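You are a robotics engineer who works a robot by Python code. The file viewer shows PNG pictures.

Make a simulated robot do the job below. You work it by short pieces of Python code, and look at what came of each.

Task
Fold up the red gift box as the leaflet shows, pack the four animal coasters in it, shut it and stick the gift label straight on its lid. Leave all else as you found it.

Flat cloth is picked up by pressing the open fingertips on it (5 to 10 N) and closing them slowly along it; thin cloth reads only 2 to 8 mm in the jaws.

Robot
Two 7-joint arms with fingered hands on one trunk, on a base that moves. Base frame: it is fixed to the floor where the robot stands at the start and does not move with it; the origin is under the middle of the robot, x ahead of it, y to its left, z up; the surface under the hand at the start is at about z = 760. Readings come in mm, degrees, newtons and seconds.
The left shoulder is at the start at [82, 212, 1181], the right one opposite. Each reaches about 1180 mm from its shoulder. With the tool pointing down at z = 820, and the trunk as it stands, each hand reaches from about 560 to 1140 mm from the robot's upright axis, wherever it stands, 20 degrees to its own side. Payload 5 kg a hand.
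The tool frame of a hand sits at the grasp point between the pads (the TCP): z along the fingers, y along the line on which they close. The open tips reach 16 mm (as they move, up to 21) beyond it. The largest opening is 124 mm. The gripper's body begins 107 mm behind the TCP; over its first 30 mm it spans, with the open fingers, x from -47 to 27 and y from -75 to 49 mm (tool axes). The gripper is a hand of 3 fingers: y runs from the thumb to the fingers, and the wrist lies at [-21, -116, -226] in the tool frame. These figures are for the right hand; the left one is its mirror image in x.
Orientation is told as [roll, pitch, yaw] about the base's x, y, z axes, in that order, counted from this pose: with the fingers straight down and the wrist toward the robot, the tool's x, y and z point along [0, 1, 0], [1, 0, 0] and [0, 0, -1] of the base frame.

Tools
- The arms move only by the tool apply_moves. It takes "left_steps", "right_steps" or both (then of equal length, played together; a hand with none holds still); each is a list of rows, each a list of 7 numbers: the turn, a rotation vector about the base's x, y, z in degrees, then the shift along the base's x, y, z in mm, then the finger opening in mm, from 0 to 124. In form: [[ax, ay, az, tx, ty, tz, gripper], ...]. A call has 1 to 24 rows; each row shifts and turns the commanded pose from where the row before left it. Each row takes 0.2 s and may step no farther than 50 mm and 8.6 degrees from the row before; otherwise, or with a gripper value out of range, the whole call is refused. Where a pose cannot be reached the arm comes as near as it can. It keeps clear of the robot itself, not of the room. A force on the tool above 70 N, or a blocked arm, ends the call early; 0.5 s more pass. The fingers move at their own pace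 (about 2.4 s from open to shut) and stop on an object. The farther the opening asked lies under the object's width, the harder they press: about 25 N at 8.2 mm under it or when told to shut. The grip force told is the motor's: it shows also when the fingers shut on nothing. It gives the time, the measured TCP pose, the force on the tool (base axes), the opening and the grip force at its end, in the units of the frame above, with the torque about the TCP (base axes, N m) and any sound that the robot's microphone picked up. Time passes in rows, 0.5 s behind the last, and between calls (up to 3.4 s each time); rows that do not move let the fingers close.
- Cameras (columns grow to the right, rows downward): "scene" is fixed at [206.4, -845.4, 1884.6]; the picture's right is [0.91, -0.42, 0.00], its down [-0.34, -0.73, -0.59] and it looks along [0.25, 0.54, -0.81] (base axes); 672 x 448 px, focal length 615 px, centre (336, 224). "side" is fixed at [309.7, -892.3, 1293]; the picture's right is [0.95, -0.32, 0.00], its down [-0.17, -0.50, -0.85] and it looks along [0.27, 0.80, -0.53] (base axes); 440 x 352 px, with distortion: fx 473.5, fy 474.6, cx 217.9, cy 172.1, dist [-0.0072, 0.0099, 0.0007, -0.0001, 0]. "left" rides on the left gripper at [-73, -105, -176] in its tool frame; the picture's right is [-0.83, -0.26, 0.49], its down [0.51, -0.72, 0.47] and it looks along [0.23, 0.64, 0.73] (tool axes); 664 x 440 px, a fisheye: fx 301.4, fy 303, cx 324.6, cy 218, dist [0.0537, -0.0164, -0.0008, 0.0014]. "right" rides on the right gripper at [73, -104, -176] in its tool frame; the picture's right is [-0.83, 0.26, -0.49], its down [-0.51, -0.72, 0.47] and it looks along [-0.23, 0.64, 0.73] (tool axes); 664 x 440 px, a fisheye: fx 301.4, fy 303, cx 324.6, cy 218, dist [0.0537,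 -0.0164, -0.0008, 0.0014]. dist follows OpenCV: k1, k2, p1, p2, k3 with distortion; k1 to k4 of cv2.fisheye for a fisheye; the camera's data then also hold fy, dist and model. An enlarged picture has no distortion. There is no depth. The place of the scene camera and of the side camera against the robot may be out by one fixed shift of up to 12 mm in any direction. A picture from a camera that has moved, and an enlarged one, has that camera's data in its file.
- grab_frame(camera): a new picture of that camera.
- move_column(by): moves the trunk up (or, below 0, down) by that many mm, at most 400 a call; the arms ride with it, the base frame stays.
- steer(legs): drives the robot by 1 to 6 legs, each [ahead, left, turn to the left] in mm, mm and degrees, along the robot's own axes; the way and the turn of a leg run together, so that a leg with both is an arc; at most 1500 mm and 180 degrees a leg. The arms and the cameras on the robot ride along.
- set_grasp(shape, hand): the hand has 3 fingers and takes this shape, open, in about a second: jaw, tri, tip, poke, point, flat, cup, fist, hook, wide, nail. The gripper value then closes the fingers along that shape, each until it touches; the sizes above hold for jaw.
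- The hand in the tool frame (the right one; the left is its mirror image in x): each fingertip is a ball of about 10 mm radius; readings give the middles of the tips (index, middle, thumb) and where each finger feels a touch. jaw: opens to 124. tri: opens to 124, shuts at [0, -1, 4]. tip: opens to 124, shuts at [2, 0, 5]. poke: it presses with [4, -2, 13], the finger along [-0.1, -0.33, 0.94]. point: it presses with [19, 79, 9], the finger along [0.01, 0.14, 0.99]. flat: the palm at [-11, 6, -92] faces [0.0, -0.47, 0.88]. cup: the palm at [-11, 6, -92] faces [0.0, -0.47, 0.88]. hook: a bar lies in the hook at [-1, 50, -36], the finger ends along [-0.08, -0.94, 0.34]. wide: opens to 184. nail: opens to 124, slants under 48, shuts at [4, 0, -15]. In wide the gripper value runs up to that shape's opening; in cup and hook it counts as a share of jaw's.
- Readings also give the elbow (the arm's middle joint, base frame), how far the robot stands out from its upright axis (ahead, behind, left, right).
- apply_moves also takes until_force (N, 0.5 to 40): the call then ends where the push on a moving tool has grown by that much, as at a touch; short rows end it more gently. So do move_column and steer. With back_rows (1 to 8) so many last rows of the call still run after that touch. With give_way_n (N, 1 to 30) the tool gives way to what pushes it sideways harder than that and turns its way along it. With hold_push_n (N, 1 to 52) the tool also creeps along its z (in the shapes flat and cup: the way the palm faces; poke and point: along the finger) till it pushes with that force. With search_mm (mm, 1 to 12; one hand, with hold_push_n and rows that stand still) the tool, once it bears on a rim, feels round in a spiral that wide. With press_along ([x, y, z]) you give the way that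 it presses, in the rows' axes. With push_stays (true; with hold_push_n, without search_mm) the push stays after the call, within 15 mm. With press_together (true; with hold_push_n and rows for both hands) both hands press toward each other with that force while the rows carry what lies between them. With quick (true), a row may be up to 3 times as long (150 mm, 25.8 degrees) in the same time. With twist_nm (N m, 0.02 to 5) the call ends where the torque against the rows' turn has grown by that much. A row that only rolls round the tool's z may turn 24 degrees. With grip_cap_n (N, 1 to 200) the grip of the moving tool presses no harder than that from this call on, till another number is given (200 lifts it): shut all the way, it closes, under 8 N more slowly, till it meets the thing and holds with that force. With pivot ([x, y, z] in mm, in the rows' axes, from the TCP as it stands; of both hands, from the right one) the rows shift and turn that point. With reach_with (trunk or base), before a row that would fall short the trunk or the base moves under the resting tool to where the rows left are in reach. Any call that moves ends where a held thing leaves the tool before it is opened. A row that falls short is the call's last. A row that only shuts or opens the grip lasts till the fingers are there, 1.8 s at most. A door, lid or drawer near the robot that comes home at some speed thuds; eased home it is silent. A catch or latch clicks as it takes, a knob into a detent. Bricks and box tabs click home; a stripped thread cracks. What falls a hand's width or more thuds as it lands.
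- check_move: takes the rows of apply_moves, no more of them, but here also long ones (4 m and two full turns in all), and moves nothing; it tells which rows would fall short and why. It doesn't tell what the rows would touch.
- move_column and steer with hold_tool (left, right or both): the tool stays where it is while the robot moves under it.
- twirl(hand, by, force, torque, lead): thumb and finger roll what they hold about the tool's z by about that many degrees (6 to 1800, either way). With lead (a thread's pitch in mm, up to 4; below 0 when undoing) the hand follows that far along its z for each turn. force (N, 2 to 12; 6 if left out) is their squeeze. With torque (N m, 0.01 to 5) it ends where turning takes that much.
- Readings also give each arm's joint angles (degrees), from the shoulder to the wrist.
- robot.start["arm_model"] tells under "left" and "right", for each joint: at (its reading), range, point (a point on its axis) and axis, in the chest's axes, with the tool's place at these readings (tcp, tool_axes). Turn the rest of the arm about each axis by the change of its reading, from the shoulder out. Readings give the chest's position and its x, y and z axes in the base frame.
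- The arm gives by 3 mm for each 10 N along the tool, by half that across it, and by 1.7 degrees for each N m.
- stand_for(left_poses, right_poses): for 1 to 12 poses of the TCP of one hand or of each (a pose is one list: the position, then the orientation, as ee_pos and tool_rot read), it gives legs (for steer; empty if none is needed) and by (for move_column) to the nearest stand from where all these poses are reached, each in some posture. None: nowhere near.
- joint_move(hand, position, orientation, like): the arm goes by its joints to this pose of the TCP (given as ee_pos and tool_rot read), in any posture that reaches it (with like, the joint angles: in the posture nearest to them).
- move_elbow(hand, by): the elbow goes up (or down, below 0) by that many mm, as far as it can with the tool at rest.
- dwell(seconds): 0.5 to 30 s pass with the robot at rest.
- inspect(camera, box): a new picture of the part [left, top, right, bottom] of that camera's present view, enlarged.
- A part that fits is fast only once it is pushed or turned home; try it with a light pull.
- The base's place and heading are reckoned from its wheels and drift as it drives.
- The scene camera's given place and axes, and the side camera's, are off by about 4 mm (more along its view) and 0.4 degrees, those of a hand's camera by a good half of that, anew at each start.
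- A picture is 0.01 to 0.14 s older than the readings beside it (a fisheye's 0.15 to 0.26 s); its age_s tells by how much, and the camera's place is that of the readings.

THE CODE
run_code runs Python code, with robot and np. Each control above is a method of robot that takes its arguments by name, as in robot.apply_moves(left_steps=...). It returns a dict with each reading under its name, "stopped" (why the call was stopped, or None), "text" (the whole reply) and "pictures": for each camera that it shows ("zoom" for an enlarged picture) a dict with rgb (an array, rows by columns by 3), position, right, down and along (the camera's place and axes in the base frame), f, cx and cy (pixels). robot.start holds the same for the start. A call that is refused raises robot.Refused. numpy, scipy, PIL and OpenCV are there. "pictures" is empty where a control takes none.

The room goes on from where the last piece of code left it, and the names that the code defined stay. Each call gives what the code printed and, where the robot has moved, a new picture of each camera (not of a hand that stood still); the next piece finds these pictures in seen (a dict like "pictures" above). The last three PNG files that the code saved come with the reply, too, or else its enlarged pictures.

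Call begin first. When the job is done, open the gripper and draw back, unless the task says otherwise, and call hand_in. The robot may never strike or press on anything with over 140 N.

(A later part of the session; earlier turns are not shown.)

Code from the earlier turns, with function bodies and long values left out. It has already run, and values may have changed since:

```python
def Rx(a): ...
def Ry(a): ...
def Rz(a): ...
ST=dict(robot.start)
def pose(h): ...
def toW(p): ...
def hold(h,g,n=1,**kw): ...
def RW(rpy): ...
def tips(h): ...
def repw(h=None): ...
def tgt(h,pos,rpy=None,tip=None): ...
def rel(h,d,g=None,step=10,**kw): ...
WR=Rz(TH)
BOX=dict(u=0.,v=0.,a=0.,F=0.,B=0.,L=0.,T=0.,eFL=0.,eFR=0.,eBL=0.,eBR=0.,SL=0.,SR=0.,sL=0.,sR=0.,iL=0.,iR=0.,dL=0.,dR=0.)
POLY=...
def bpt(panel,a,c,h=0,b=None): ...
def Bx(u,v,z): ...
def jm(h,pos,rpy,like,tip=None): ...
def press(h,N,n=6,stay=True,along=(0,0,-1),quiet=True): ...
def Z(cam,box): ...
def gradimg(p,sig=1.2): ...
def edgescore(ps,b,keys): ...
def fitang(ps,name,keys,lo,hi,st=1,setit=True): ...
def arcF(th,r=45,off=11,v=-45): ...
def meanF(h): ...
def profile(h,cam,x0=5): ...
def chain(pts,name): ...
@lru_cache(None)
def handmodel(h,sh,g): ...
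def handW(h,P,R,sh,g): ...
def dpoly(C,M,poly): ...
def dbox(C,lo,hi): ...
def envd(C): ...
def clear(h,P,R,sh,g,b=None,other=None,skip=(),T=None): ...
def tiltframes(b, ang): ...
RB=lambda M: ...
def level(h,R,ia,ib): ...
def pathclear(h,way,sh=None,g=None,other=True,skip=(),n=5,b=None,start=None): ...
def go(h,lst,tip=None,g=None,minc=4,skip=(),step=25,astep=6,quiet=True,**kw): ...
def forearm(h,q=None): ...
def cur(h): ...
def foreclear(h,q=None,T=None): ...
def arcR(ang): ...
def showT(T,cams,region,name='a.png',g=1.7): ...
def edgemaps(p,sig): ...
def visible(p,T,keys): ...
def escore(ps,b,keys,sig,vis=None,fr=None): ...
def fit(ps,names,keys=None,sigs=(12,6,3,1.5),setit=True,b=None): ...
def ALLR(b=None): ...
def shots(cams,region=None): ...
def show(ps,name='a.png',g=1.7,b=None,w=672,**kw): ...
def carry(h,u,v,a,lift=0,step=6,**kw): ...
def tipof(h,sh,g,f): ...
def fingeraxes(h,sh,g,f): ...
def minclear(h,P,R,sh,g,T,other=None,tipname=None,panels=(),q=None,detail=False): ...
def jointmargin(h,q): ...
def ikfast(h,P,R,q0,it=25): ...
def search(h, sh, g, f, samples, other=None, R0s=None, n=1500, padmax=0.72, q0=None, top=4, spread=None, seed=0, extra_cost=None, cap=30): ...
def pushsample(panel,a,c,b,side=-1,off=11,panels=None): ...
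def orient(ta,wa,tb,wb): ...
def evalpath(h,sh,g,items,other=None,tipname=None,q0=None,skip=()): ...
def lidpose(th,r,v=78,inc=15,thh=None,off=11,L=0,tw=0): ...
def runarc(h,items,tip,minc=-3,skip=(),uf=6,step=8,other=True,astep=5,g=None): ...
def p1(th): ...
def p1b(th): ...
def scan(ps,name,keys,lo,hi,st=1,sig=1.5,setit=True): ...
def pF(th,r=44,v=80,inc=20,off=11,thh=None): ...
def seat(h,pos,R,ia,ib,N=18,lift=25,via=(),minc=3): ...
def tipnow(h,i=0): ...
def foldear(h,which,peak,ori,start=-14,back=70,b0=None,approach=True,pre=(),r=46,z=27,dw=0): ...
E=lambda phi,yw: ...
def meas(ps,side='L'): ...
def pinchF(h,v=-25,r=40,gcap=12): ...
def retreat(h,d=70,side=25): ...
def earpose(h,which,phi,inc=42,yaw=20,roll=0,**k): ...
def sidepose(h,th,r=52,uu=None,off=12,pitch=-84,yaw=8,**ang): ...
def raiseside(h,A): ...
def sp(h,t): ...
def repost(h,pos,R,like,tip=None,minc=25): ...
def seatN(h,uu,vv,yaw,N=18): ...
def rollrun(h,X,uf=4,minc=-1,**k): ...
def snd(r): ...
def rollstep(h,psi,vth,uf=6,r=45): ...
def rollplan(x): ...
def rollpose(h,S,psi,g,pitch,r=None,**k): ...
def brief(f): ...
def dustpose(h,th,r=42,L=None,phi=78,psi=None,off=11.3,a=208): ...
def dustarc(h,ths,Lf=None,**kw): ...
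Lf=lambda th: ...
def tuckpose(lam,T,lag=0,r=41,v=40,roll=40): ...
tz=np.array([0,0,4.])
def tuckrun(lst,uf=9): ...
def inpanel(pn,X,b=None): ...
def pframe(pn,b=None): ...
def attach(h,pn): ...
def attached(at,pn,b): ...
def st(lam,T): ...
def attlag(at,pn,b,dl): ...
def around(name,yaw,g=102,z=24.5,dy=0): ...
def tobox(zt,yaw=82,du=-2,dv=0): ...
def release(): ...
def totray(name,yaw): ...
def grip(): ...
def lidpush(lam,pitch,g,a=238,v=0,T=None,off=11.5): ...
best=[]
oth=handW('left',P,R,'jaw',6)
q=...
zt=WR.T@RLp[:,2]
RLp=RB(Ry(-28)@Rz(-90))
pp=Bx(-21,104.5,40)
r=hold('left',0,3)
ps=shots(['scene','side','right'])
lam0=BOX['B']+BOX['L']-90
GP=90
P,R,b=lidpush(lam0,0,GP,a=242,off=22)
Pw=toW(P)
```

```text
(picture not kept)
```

```python
go('right',[(Pw+[9,0,60],R),(Pw+[9,0,0],R)],g=GP,minc=3,step=12,until_force=2.5)
def lidrun(lst,g,uf=5,**kw):
    it=[]
    for lam,pit,a in lst:
        P,R,b=lidpush(lam,pit,g,a=a,**kw); it.append((toW(P),R,b))
    runarc('right',it,np.zeros(3),minc=-5,uf=uf,step=8,astep=4)
lidrun([(lam0,0,242),(-15,0,241),(0,2,240)],GP)
repw('left')
ps=shots(['scene','side','right'])
BOX.update(B=88); BOX.update(st(0,BOX['T']))
fit(ps,['B','L','T'],keys=['L','T','dR','dL','B'],sigs=(6,3,1.5))
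fit(ps,['u','v','a','B','L','T'],sigs=(3,1.5))
show(ps+shots(['left']))
```

```text
Traceback (most recent call last):
  File "code140", line 7, in <module>
    lidrun([(lam0,0,242),(-15,0,241),(0,2,240)],GP)
    ~~~~~~^^^^^^^^^^^^^^^^^^^^^^^^^^^^^^^^^^^^^^^^^
  File "code140", line 6, in lidrun
    runarc('right',it,np.zeros(3),minc=-5,uf=uf,step=8,astep=4)
    ~~~~~~^^^^^^^^^^^^^^^^^^^^^^^^^^^^^^^^^^^^^^^^^^^^^^^^^^^^^
  File "code55", line 7, in runarc
    if worst[0][0]<minc: raise RuntimeError('clearance '+str(worst[:3]))
                         ^^^^^^^^^^^^^^^^^^^^^^^^^^^^^^^^^^^^^^^^^^^^^^^
RuntimeError: clearance [(-8.4, 'index', 'L'), (-4.0, 'index', 'L'), (0.4, 'itip', 'L')]
at 1078 s; pictures: scene, right, side
```

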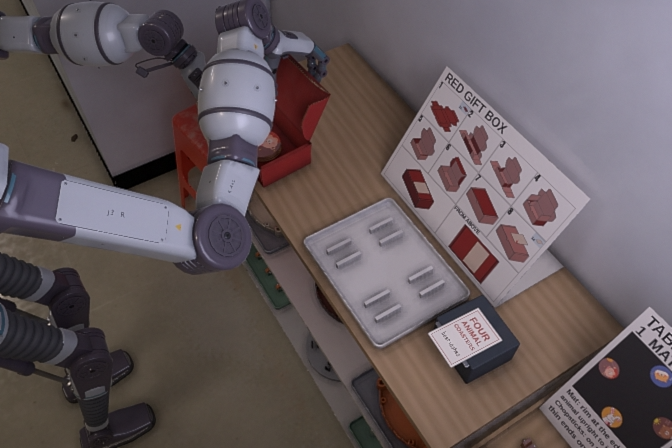

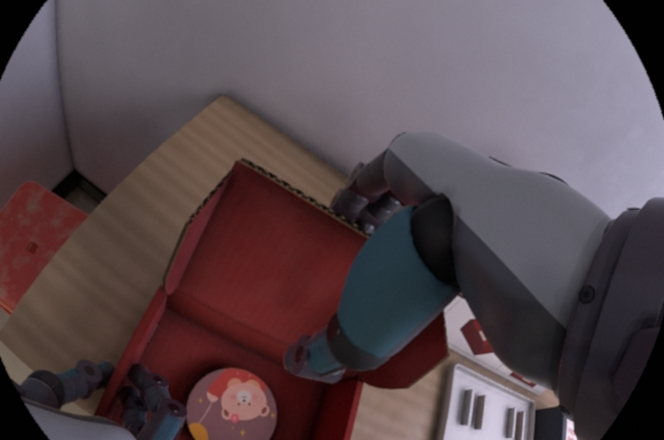

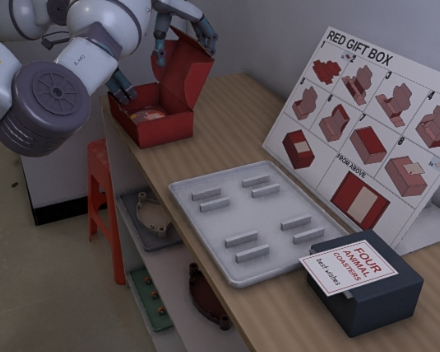

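```python
lidrun([(lam0,-4,251),(-15,-3,247),(0,0,242)],GP)
repw('left')
ps=shots(['scene','side','right'])
BOX.update(B=88); BOX.update(st(0,BOX['T']))
fit(ps,['B','L','T'],keys=['L','T','dR','dL','B'],sigs=(6,3,1.5))
fit(ps,['u','v','a','B','L','T'],sigs=(3,1.5))
show(ps+shots(['left']))
```

```text
arc done F [ 0.7  0.2 -0.2] min clr (-3.0, 'index', 'L')  {}
left W [-89.1 150.5  43.3] rpy [ 28.1   0.1 -87.3] F [-0.5 -0.   0.1] w 7.7 ff 12.4 jaw 
   tips [[-95.0, 140.1, 35.7], [-73.0, 140.1, 47.6], [-88.3, 164.0, 41.0]] elb [-532.  528.  215.] q [ 33  43 -32 113  57 -54 -60]
fit {'B': 88.8, 'L': -2.1, 'T': 69.9} score 1034
fit {'u': -61.1, 'v': 47.4, 'a': 2.5, 'B': 87.7, 'L': -1.2, 'T': 70.0} score 2390
at 1083 s; pictures: scene, right, side, a.png
```

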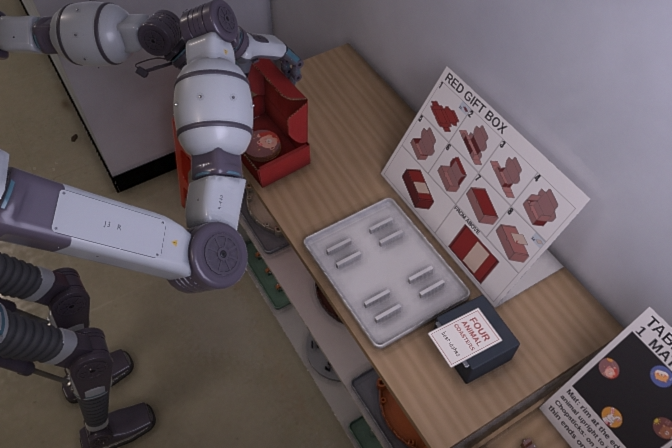

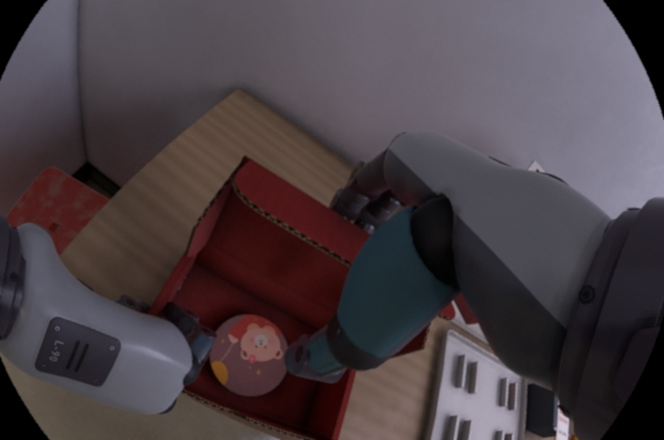

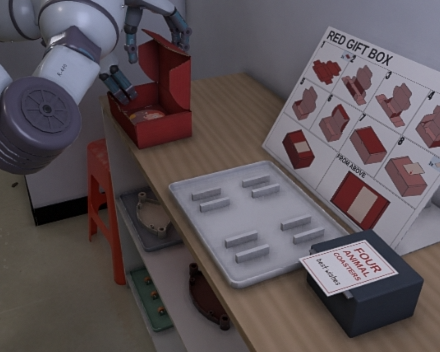

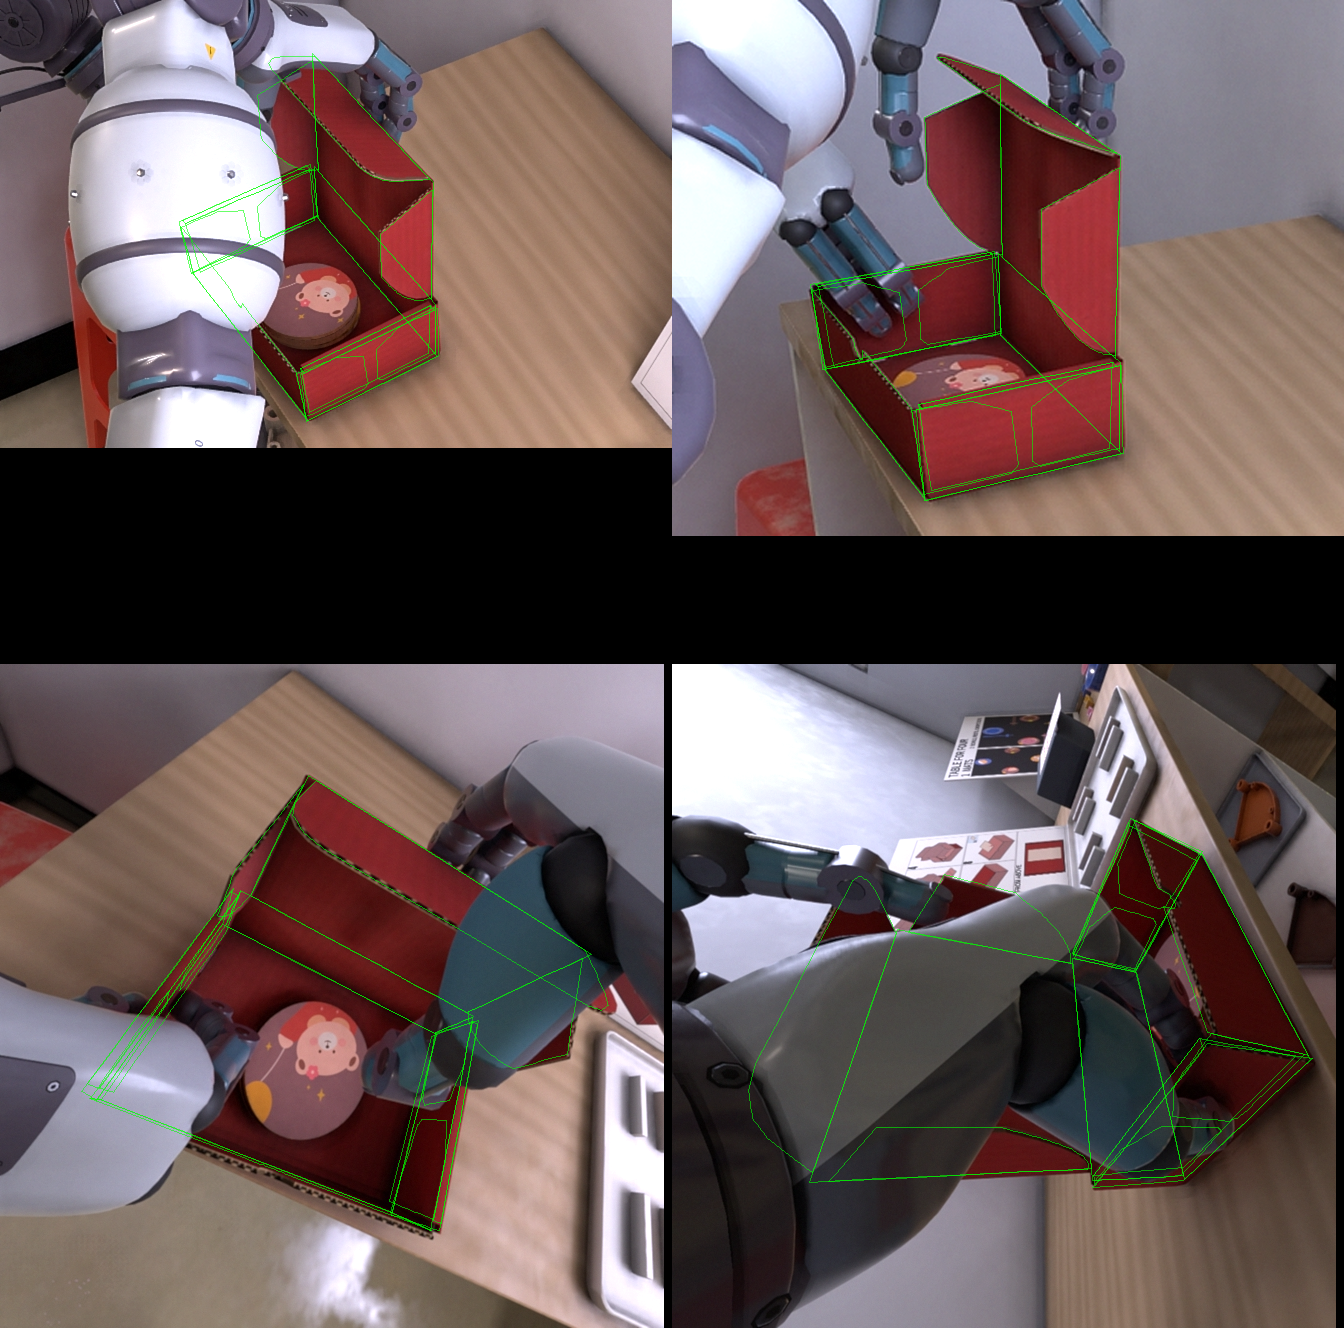

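```python
BOX.update(B=89)
lidrun([(10,3,241),(20,5,240),(29,8,240)],GP)
repw('left')
ps=shots(['scene','side','right'])
BOX.update(st(27,BOX['T']))
fit(ps,['B','L','T'],keys=['L','T','dR','dL','B'],sigs=(6,3,1.5))
fit(ps,['u','v','a','B','L','T','dR'],sigs=(3,1.5))
show(ps+shots(['left']))
```

```text
arc done F [1.4 0.  0.9] min clr (0.5, 'itip', 'L')  {}
left W [-89.5 150.5  43.4] rpy [ 28.    0.2 -87.5] F [-0.8 -1.1 -0.4] w 6.7 ff 12.1 jaw 
   tips [[-94.6, 139.2, 35.8], [-73.9, 139.8, 46.9], [-88.5, 164.2, 40.9]] elb [-533.  528.  220.] q [ 33  43 -32 113  57 -55 -60]
fit {'B': 94.6, 'L': 20.3, 'T': 69.3} score 676
fit {'u': -64.1, 'v': 46.5, 'a': 1.3, 'B': 89.9, 'L': 25.8, 'T': 67.2, 'dR': 85.1} score 2020
at 1086 s; pictures: scene, right, side, a.png
```

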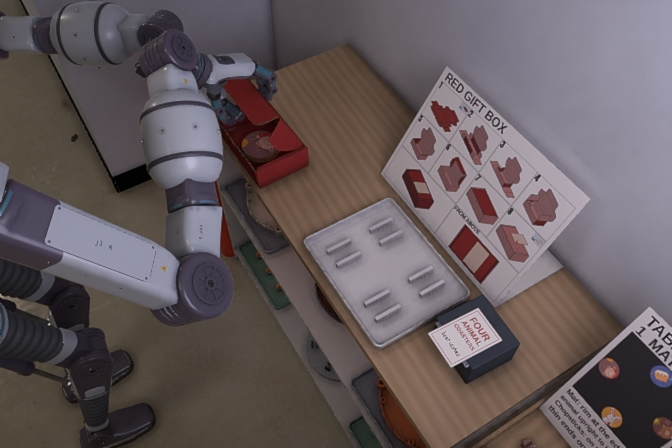

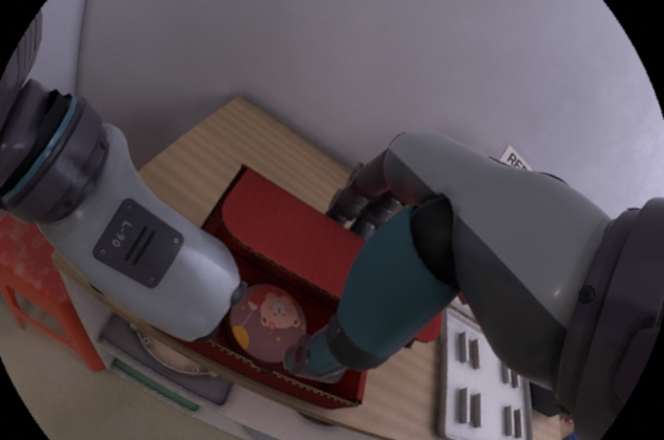

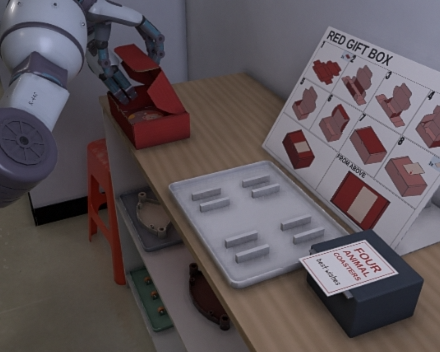

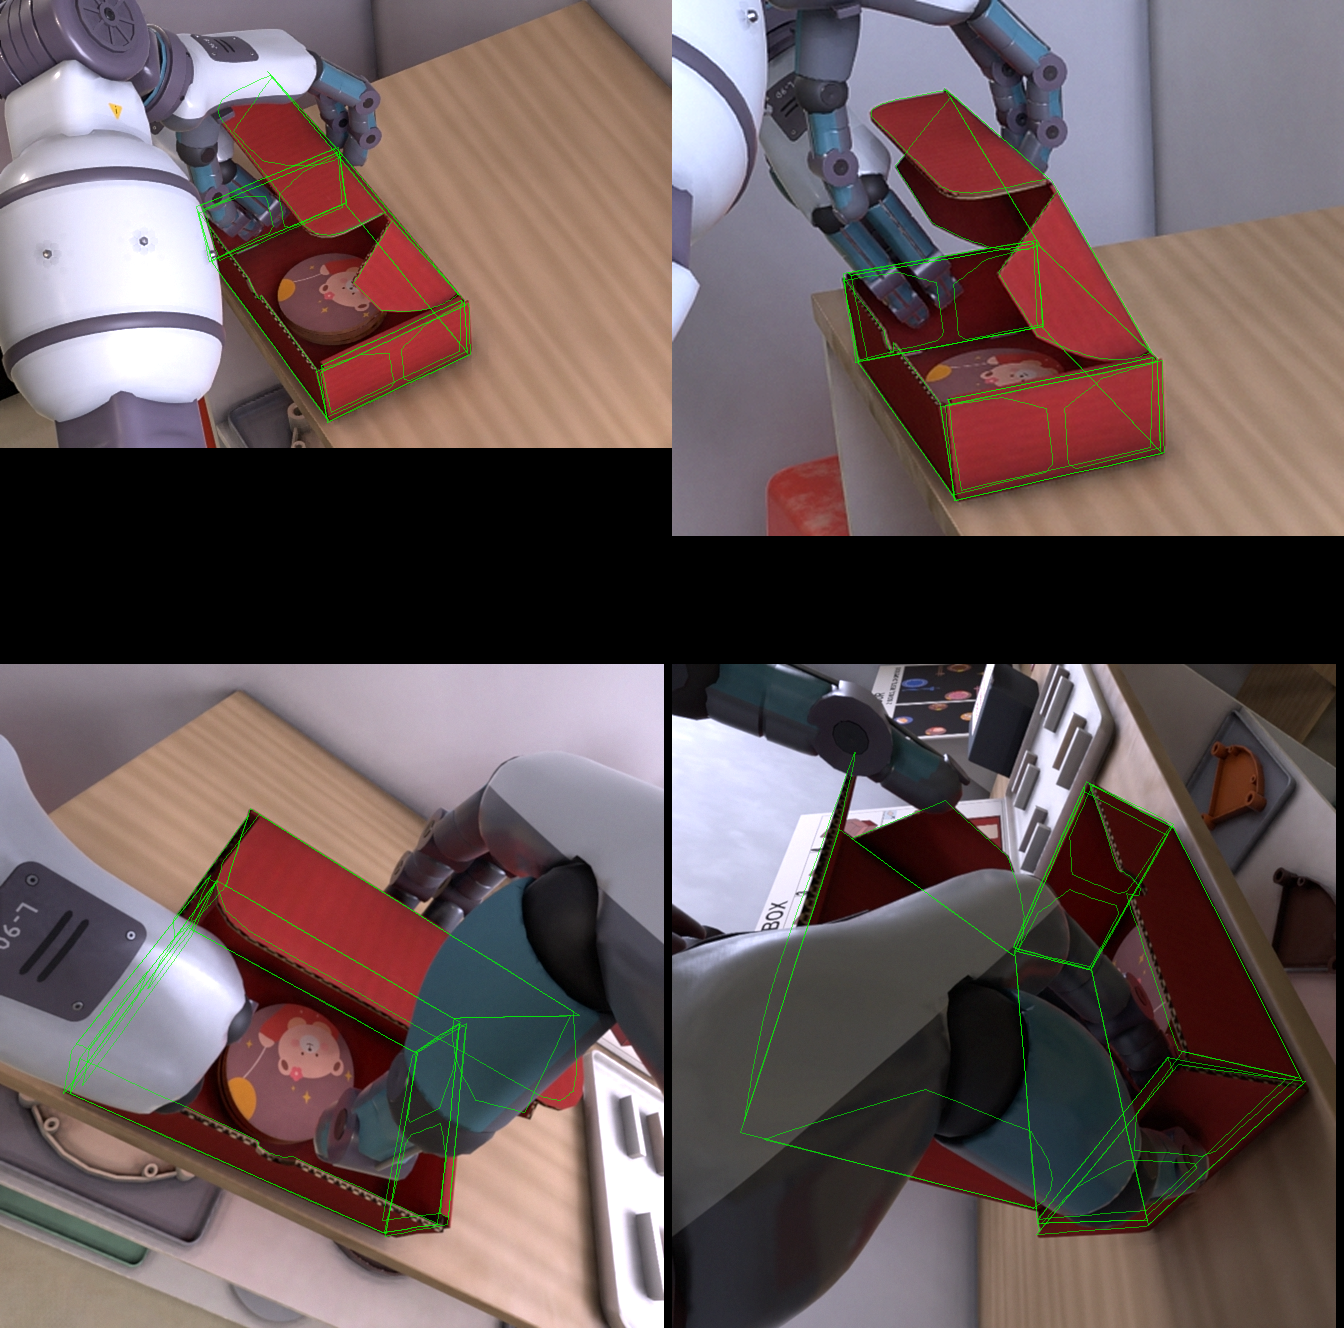

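```python
lidrun([(15,4,241),(3,2,242),(-8,0,245),(-17,-3,248)],GP)
P,R=pose('left')
rel('left',[14,0,0],step=4,quiet=True)
BOX['u']+=13
ps=shots(['scene','side','right'])
BOX.update(B=88); BOX.update(st(2,69))
fit(ps,['u','v','a','B','L','T'],sigs=(6,3,1.5))
r=hold('left',30,3); print(snd(r))
P,R=pose('left'); zt=WR.T@R[:,2]
go('left',[(toW(P)-zt*62,R),(toW(P)-zt*62+[-10,110,10],R)],g=30,minc=2,step=12)
ps=shots(['scene','side','right','left'])
fit(ps,['u','v','a','B','L','T','dL','dR','F'],sigs=(3,1.5))
show(ps)
```

```text
arc done F [ 0.2  0.1 -0. ] min clr (-1.6, 'index', 'L')  {}
fit {'u': -44.7, 'v': 46.7, 'a': 4.4, 'B': 92.4, 'L': 0.6, 'T': 67.7} score 2109
{}
fit {'u': -43.5, 'v': 47.6, 'a': 4.4, 'B': 91.6, 'L': 1.9, 'T': 66.9, 'dL': 87.2, 'dR': 86.0, 'F': 89.2} score 2836
at 1097 s; pictures: scene, right, left, side, a.png
```

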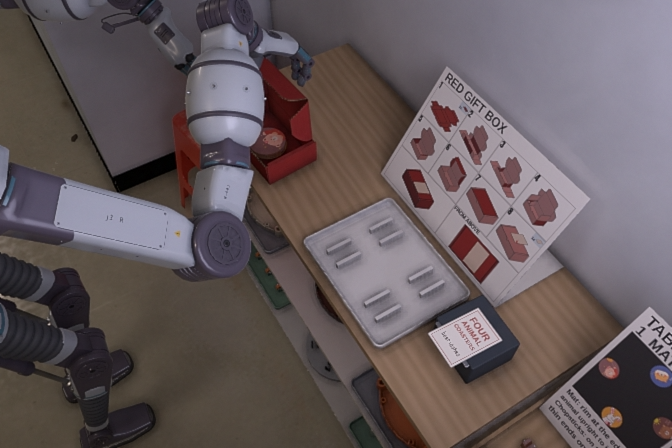

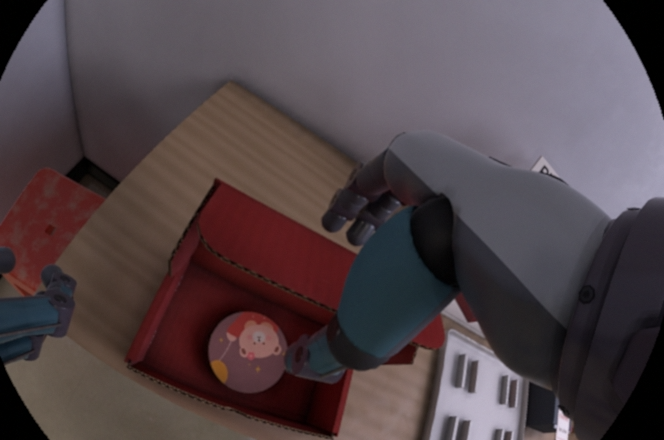

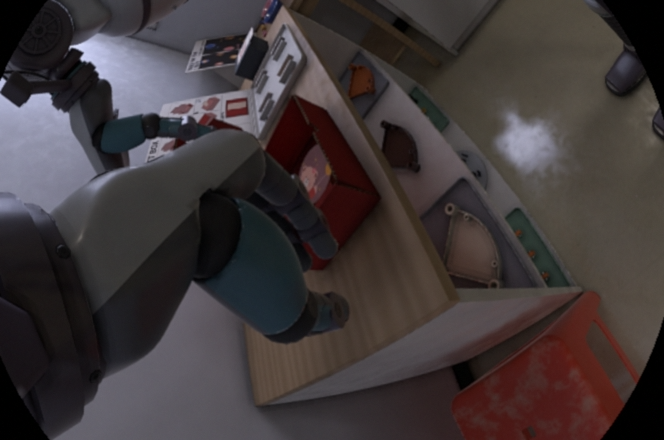

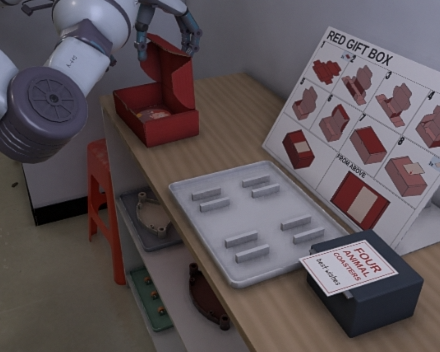

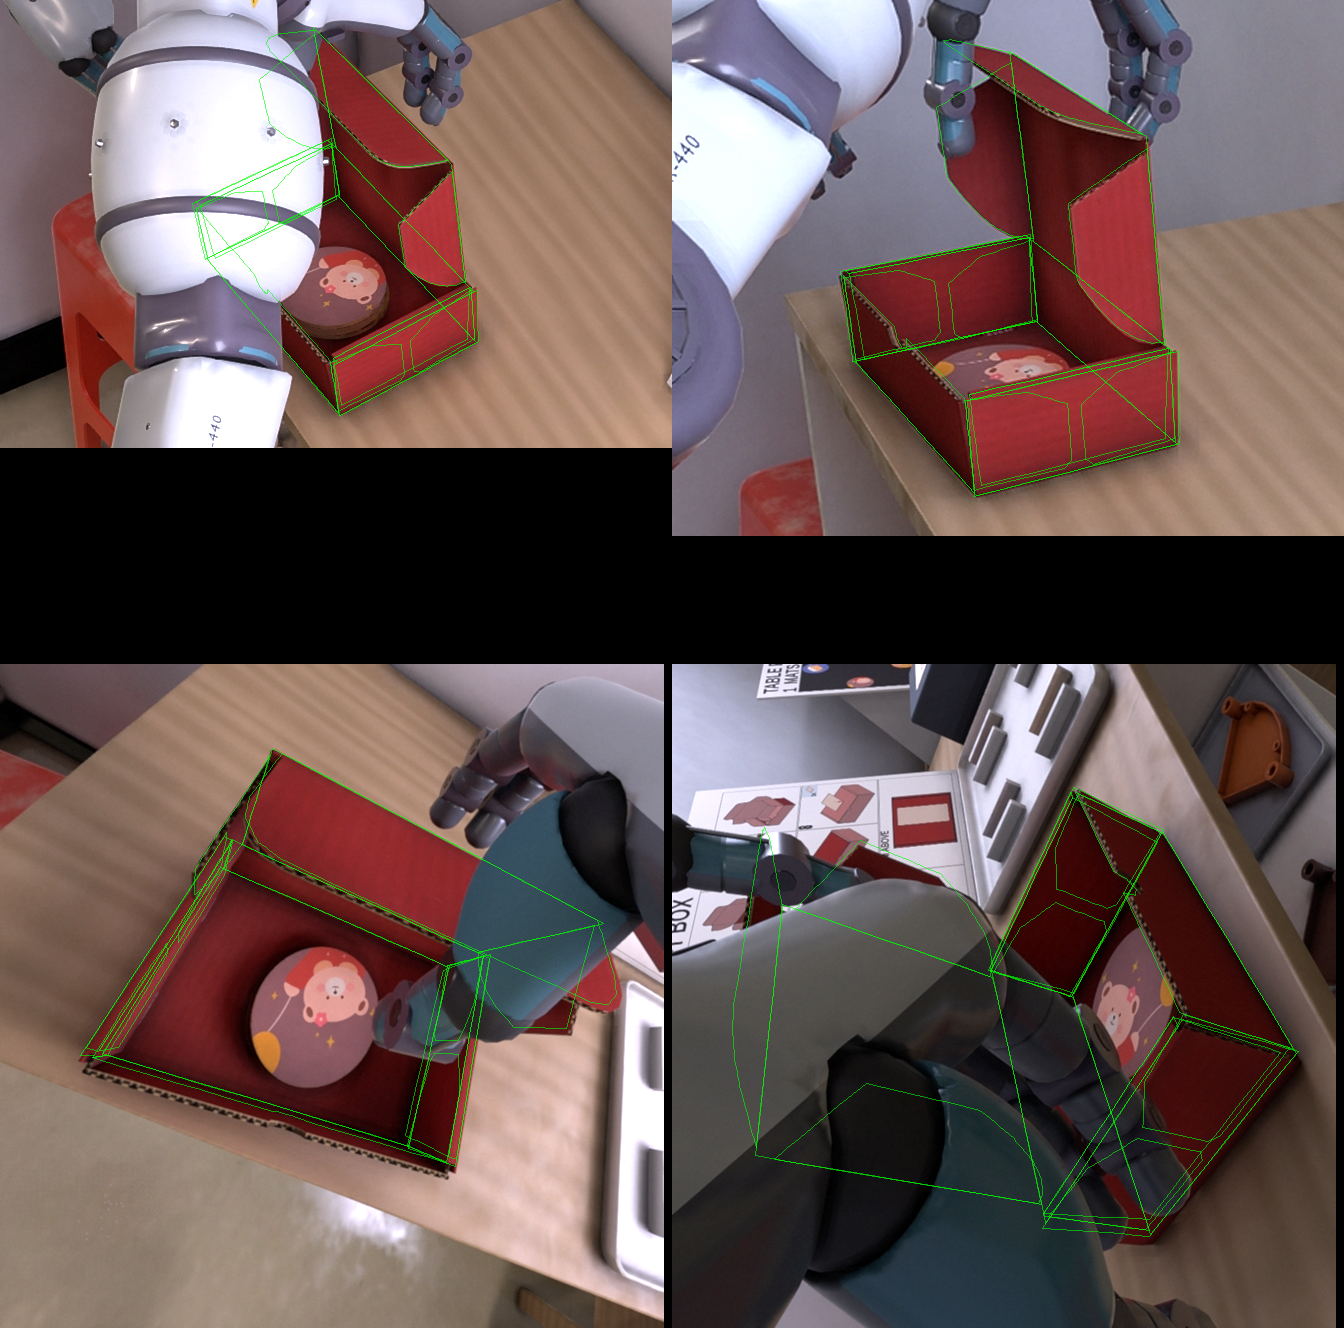

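```python
BOX['F']=85.5
def corner(lam,T,s=22,r=27,v=0,offf=11.3,offt=11.3,b0=None):
    b=st(lam,T) if b0 is None else b0
    pf=bpt('L',261-s,v,-offf,b); pt=bpt('T',261+r,v,-offt,b)
    d=pf-pt; D=np.linalg.norm(d); g=D-21.0
    y=Rz(-b['a'])@d/D; pitch=np.degrees(np.arctan2(y[2],y[0]))
    R=RB(Ry(-pitch))
    tf=(tipof('right','jaw',g,'i')+tipof('right','jaw',g,'m'))/2; tt=tipof('right','jaw',g,'t')
    m=(tf+tt)/2; m[0]=0
    P,R=tgt('right',(pf+pt)/2,R,m)
    return P,R,g,pitch,b
q=np.array(ST['right_joint angles'],float)
RS=[]
for lam,T in [(45,67),(55,67),(58,85),(60,102),(66,102),(71,100)]:
    P,R,g,pit,b=corner(lam,T); res=ikfast('right',P,R,q); q=res[0]; RS.append((handW('right',P,R,'jaw',g),b))
    tip_=inpanel('base',bpt('T',317,0,0,b))
    print(lam,T,'g %.0f pitch %.0f'%(g,pit),'tucktip',np.round(tip_),np.round(q),round(res[1],1),clear('right',P,R,'jaw',g,b=b)[:6])
print()
for sh,g,M,nm in [('jaw',90,Ry(10)@Rz(-90),'td10'),('jaw',90,Ry(16)@Rz(-90),'td16'),('jaw',70,Rx(-20)@Ry(12)@Rz(-90),'td12r20'),('point',0,Rx(-50),'pt50'),('point',0,Rz(-8)@Rx(-60),'pt60')]:
    R=RB(M)
    if sh=='jaw': t=(tipof('left',sh,g,'i')+tipof('left',sh,g,'t'))/2; pos=Bx(67.5+12,10,24)
    else: t=tipof('left',sh,g,'i'); pos=Bx(67.5+11,55,22)
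    P,R=tgt('left',pos,R,t); res=ikfast('left',P,R,np.array(ST['left_joint angles'],float))
    print(nm,np.round(res[0]),round(res[1],1),foreclear('left',res[0])[:2])
    print('   now',clear('left',P,R,sh,g,other=cur('right'))[:5])
    for o,b in RS[::5]: print('   ',clear('left',P,R,sh,g,b=b,other=o)[:5])
```

```text
45 67 g 32 pitch -9 tucktip [-80.   0. 135.] [  60.   18.  -53.  110.   23. -100.   52.] 0.0 [(-0.3, 'mtip', 'L'), (0.2, 'itip', 'L'), (0.4, 'ttip', 'T'), (13.8, 'itip', 'T'), (13.9, 'mtip', 'T'), (16.1, 'index', 'L')]
55 67 g 32 pitch 1 tucktip [-90.   0. 109.] [ 56.  22. -58. 116.  13. -93.  56.] 0.0 [(-0.3, 'mtip', 'L'), (0.2, 'itip', 'L'), (0.4, 'ttip', 'T'), (13.8, 'itip', 'T'), (13.9, 'mtip', 'T'), (16.1, 'index', 'L')]
58 85 g 31 pitch 14 tucktip [-80.   0.  88.] [ 53.  25. -62. 120.  -2. -85.  61.] 0.0 [(-0.3, 'mtip', 'L'), (0.1, 'itip', 'L'), (0.3, 'ttip', 'T'), (13.8, 'itip', 'T'), (14.0, 'mtip', 'T'), (16.2, 'index', 'L')]
60 102 g 28 pitch 26 tucktip [-66.   0.  76.] [ 49.  27. -65. 120. -17. -78.  66.] 0.0 [(-0.2, 'mtip', 'L'), (0.1, 'itip', 'L'), (0.2, 'ttip', 'T'), (13.8, 'itip', 'T'), (14.1, 'mtip', 'T'), (15.8, 'index', 'L')]
66 102 g 28 pitch 32 tucktip [-66.   0.  62.] [ 46.  28. -67. 120. -27. -74.  70.] 0.0 [(-0.2, 'mtip', 'L'), (0.1, 'itip', 'L'), (0.2, 'ttip', 'T'), (13.8, 'itip', 'T'), (14.1, 'mtip', 'T'), (15.8, 'index', 'L')]
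71 100 g 28 pitch 35 tucktip [-68.   0.  51.] [ 43.  28. -68. 119. -34. -72.  73.] 0.0 [(-0.3, 'mtip', 'L'), (-0.0, 'itip', 'L'), (0.0, 'ttip', 'T'), (10.5, 'ttip', 'F'), (13.6, 'itip', 'T'), (13.9, 'mtip', 'T')]

td10 [ 64.  21. -43.  65.  78. -81. -58.] 0.0 [(35, 'L'), (36, 'T')]
   now [(-2.0, 'palm', 'other'), (-1.7, 'itip', 'B'), (-0.9, 'index', 'B'), (2.8, 'cam', 'T'), (2.9, 'index', 'L')]
    [(-1.7, 'itip', 'B'), (-0.9, 'index', 'B'), (2.9, 'index', 'L'), (6.5, 'ttip', 'B'), (8.2, 'thumb', 'B')]
    [(-1.7, 'itip', 'B'), (-0.9, 'index', 'B'), (2.9, 'index', 'L'), (6.5, 'ttip', 'B'), (8.2, 'thumb', 'B')]
td16 [ 66.  19. -43.  58.  81. -84. -59.] 0.0 [(31, 'L'), (33, 'T')]
   now [(-1.7, 'itip', 'B'), (0.5, 'index', 'B'), (4.0, 'palm', 'other'), (5.6, 'cam', 'L'), (6.4, 'ttip', 'B')]
    [(-1.7, 'itip', 'B'), (0.5, 'index', 'B'), (6.4, 'ttip', 'B'), (6.6, 'index', 'L'), (6.8, 'mtip', 'table')]
    [(-1.7, 'itip', 'B'), (0.5, 'index', 'B'), (6.4, 'ttip', 'B'), (6.6, 'index', 'L'), (6.8, 'mtip', 'table')]
td12r20 [ 61.  22. -38.  58.  97. -79. -74.] 0.0 [(76, 'L'), (76, 'dL')]
   now [(-2.2, 'ttip', 'table'), (-1.1, 'itip', 'B'), (-0.1, 'index', 'B'), (1.4, 'index', 'L'), (5.9, 'ttip', 'B')]
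    [(-2.2, 'ttip', 'table'), (-1.1, 'itip', 'B'), (-0.1, 'index', 'B'), (1.4, 'index', 'L'), (5.9, 'ttip', 'B')]
    [(-2.2, 'ttip', 'table'), (-1.1, 'itip', 'B'), (-0.1, 'index', 'B'), (1.4, 'index', 'L'), (5.9, 'ttip', 'B')]
pt50 [ 21.  25. -13. 100.  55. -43.  28.] 0.0 [(110, 'table'), (150, 'SL')]
   now [(-15.8, 'thumb', 'SL'), (-14.8, 'thumb', 'sL'), (-14.5, 'thumb', 'iL'), (-12.9, 'middle', 'SL'), (-12.5, 'index', 'B')]
    [(-15.8, 'thumb', 'SL'), (-14.8, 'thumb', 'sL'), (-14.5, 'thumb', 'iL'), (-12.9, 'middle', 'SL'), (-12.5, 'index', 'B')]
    [(-15.8, 'thumb', 'SL'), (-14.8, 'thumb', 'sL'), (-14.5, 'thumb', 'iL'), (-14.1, 'thumb', 'dL'), (-12.9, 'middle', 'SL')]
pt60 [ 25.  30. -17.  91.  85. -40.   8.] 0.0 [(86, 'table'), (168, 'SL')]
   now [(-12.7, 'index', 'B'), (-12.5, 'thumb', 'iL'), (-12.4, 'thumb', 'SL'), (-12.3, 'thumb', 'eBL'), (-12.0, 'index', 'SL')]
    [(-12.7, 'index', 'B'), (-12.5, 'thumb', 'iL'), (-12.4, 'thumb', 'SL'), (-12.3, 'thumb', 'eBL'), (-12.0, 'index', 'SL')]
    [(-12.7, 'index', 'B'), (-12.6, 'thumb', 'dL'), (-12.5, 'thumb', 'iL'), (-12.4, 'thumb', 'SL'), (-12.3, 'thumb', 'eBL')]
at 1097 s; pictures: none, as the robot has not moved
```

```python
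lidrun([(2,0,246),(12,2,243),(22,4,239),(32,5,235)],GP)
ps=shots(['scene','side','right','left'])
BOX.update(st(30,67))
fit(ps,['u','v','a','B','L','T'],sigs=(6,3,1.5))
show(ps)
```

```text
arc done F [0.4 0.1 0.4] min clr (0.4, 'itip', 'L')  {}
fit {'u': -79.1, 'v': 46.4, 'a': 5.5, 'B': 117.6, 'L': 4.1, 'T': 74.0} score 1731
at 1102 s; pictures: scene, right, side, a.png
```

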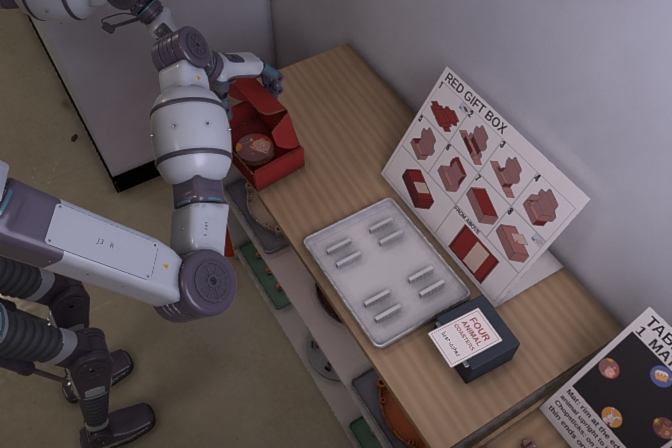

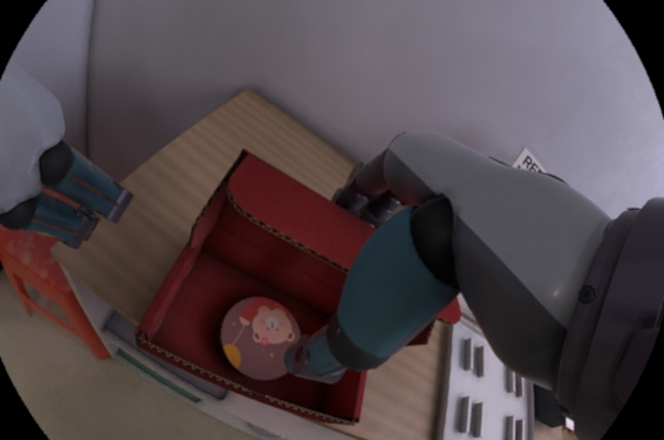

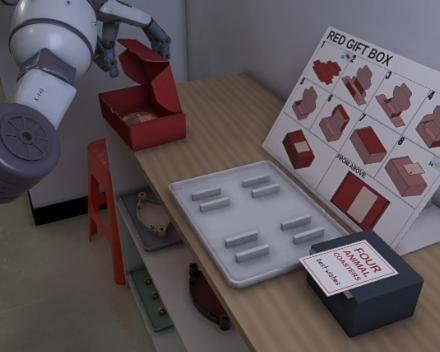

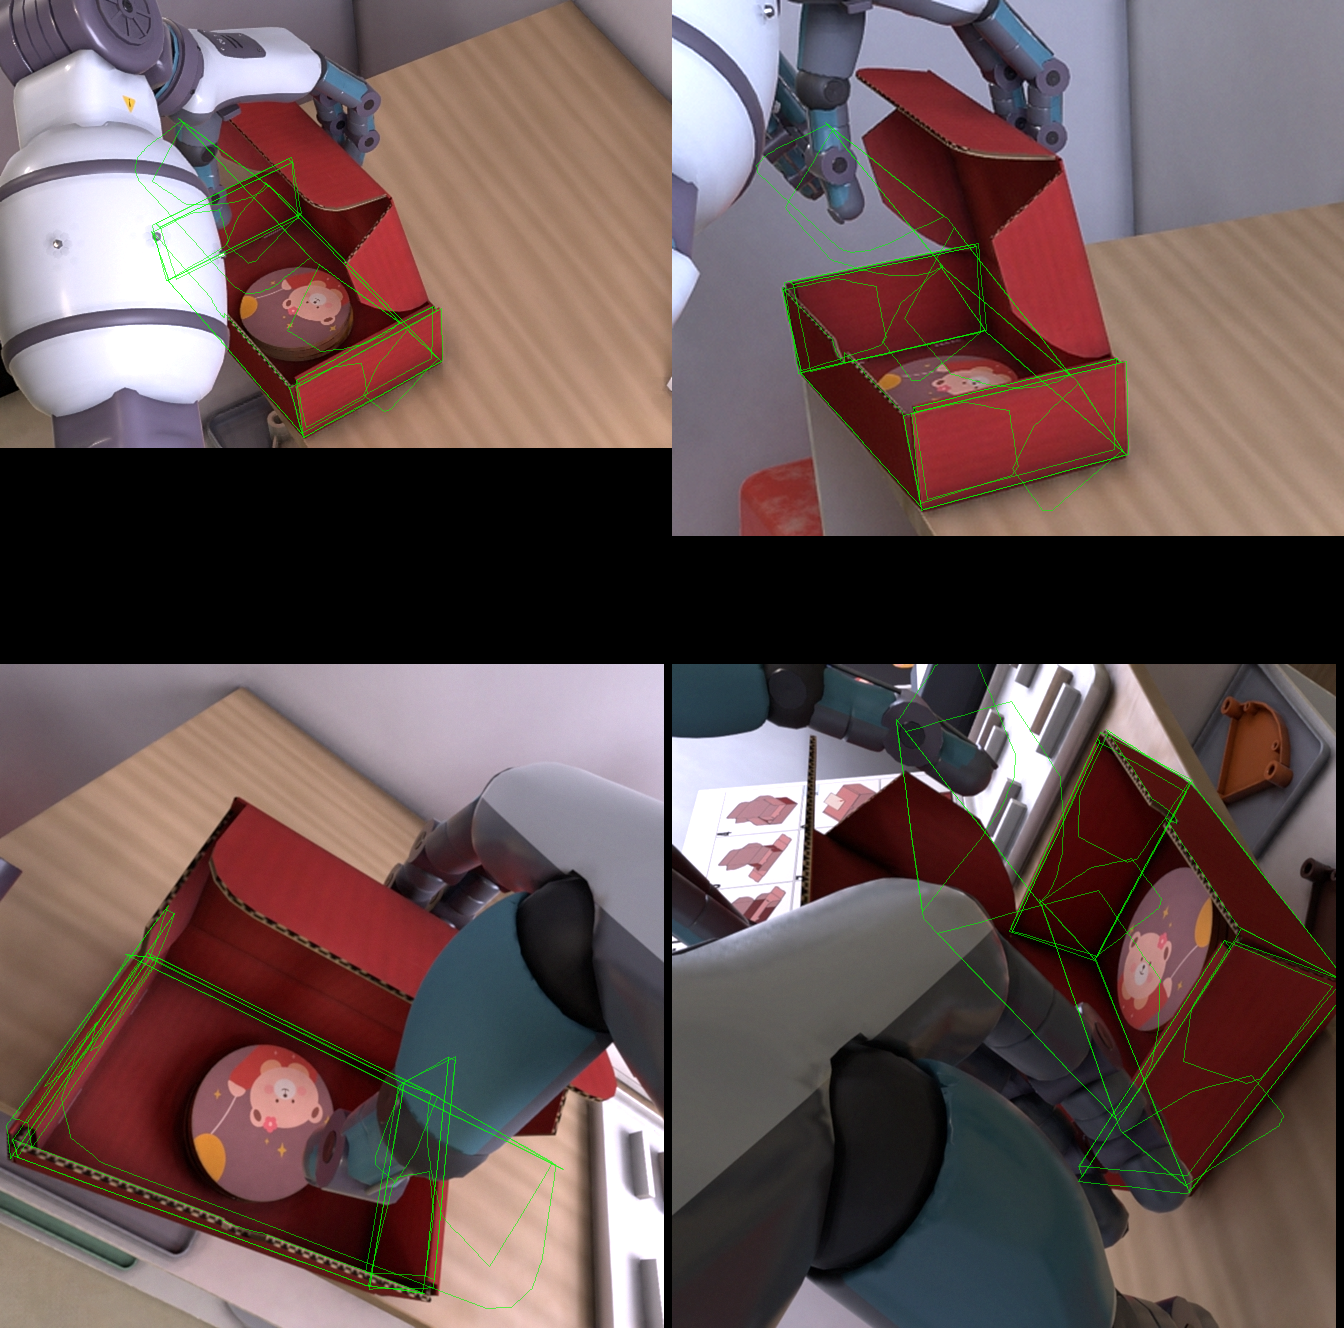

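```python
BOX.update(u=-79,v=46,a=5.5,B=91,L=14,T=67)
fit(ps,['u','v','a','L','T'],sigs=(4,2,1.5))
rel('right',[62,0,22],step=10,quiet=True)
ps=shots(['scene','side','right','left'])
BOX.update(L=3)
fit(ps,['u','v','a','L','T'],sigs=(4,2,1.5))
fit(ps,['u','v','a','B','L','T'],sigs=(2,1.5))
tcl=np.array([3,0,4.])
for psi,phi in [(55,70),(65,60),(60,50)]:
    R=RB(Rz(psi)@Rx(-phi)); P,R=tgt('left',Bx(-67.5-18,20,27),R,tcl)
    res=ikfast('left',P,R,np.array([24,21,14,93,60,-50,12.]))
    print(psi,phi,np.round(res[0]),round(res[1],1),foreclear('left',res[0])[:1],clear('left',P,R,'jaw',0,other=cur('right'))[:5])
    for lam,pit,g in [(25,4,70),(40,4,55),(52,4,45)]:
        P2,R2,b=lidpush(lam,pit,g)
        print('    ',lam,[x for x in clear('left',P,R,'jaw',0,b=b,other=handW('right',P2,R2,'jaw',g)) if x[2] in('other','T','dL')][:2])
show(ps)
```

```text
fit {'u': -79.7, 'v': 44.6, 'a': 5.4, 'L': 10.9, 'T': 67.9} score 2883
fit {'u': -78.8, 'v': 45.1, 'a': 5.4, 'L': 0.3, 'T': 65.8} score 3025
fit {'u': -78.7, 'v': 45.0, 'a': 5.4, 'B': 91.6, 'L': -0.6, 'T': 66.2} score 3042
55 70 [-11. -21.   1. 116.  -8.  -9.  61.] 44.8 [(266, 'F')] [(-4.4, 'itip', 'F'), (-4.1, 'index', 'F'), (3.9, 'middle', 'F'), (4.0, 'mtip', 'F'), (10.0, 'mtip', 'base')]
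     25 [(86.1, 'index', 'dL'), (96.8, 'middle', 'dL')]
     40 [(67.4, 'index', 'dL'), (80.1, 'middle', 'dL')]
     52 [(48.7, 'index', 'T'), (48.8, 'index', 'dL')]
65 60 [ -9. -20. -12. 117. -65. -34. 118.] 0.2 [(258, 'F')] [(-4.8, 'itip', 'F'), (-2.6, 'index', 'F'), (7.7, 'mtip', 'F'), (8.1, 'ttip', 'F'), (10.2, 'middle', 'F')]
     25 [(88.5, 'index', 'dL'), (101.3, 'middle', 'dL')]
     40 [(68.5, 'index', 'dL'), (74.7, 'index', 'T')]
     52 [(41.3, 'index', 'T'), (49.8, 'palm', 'T')]
60 50 [ -7. -20. -12. 120. -50. -43.  96.] 0.2 [(249, 'F')] [(-7.1, 'index', 'F'), (-6.5, 'itip', 'F'), (7.5, 'middle', 'F'), (8.3, 'mtip', 'F'), (8.7, 'ttip', 'F')]
     25 [(79.7, 'index', 'dL'), (90.7, 'palm', 'dL')]
     40 [(56.4, 'palm', 'T'), (57.7, 'index', 'T')]
     52 [(25.7, 'index', 'T'), (29.5, 'palm', 'T')]
at 1103 s; pictures: scene, right, side, a.png
```

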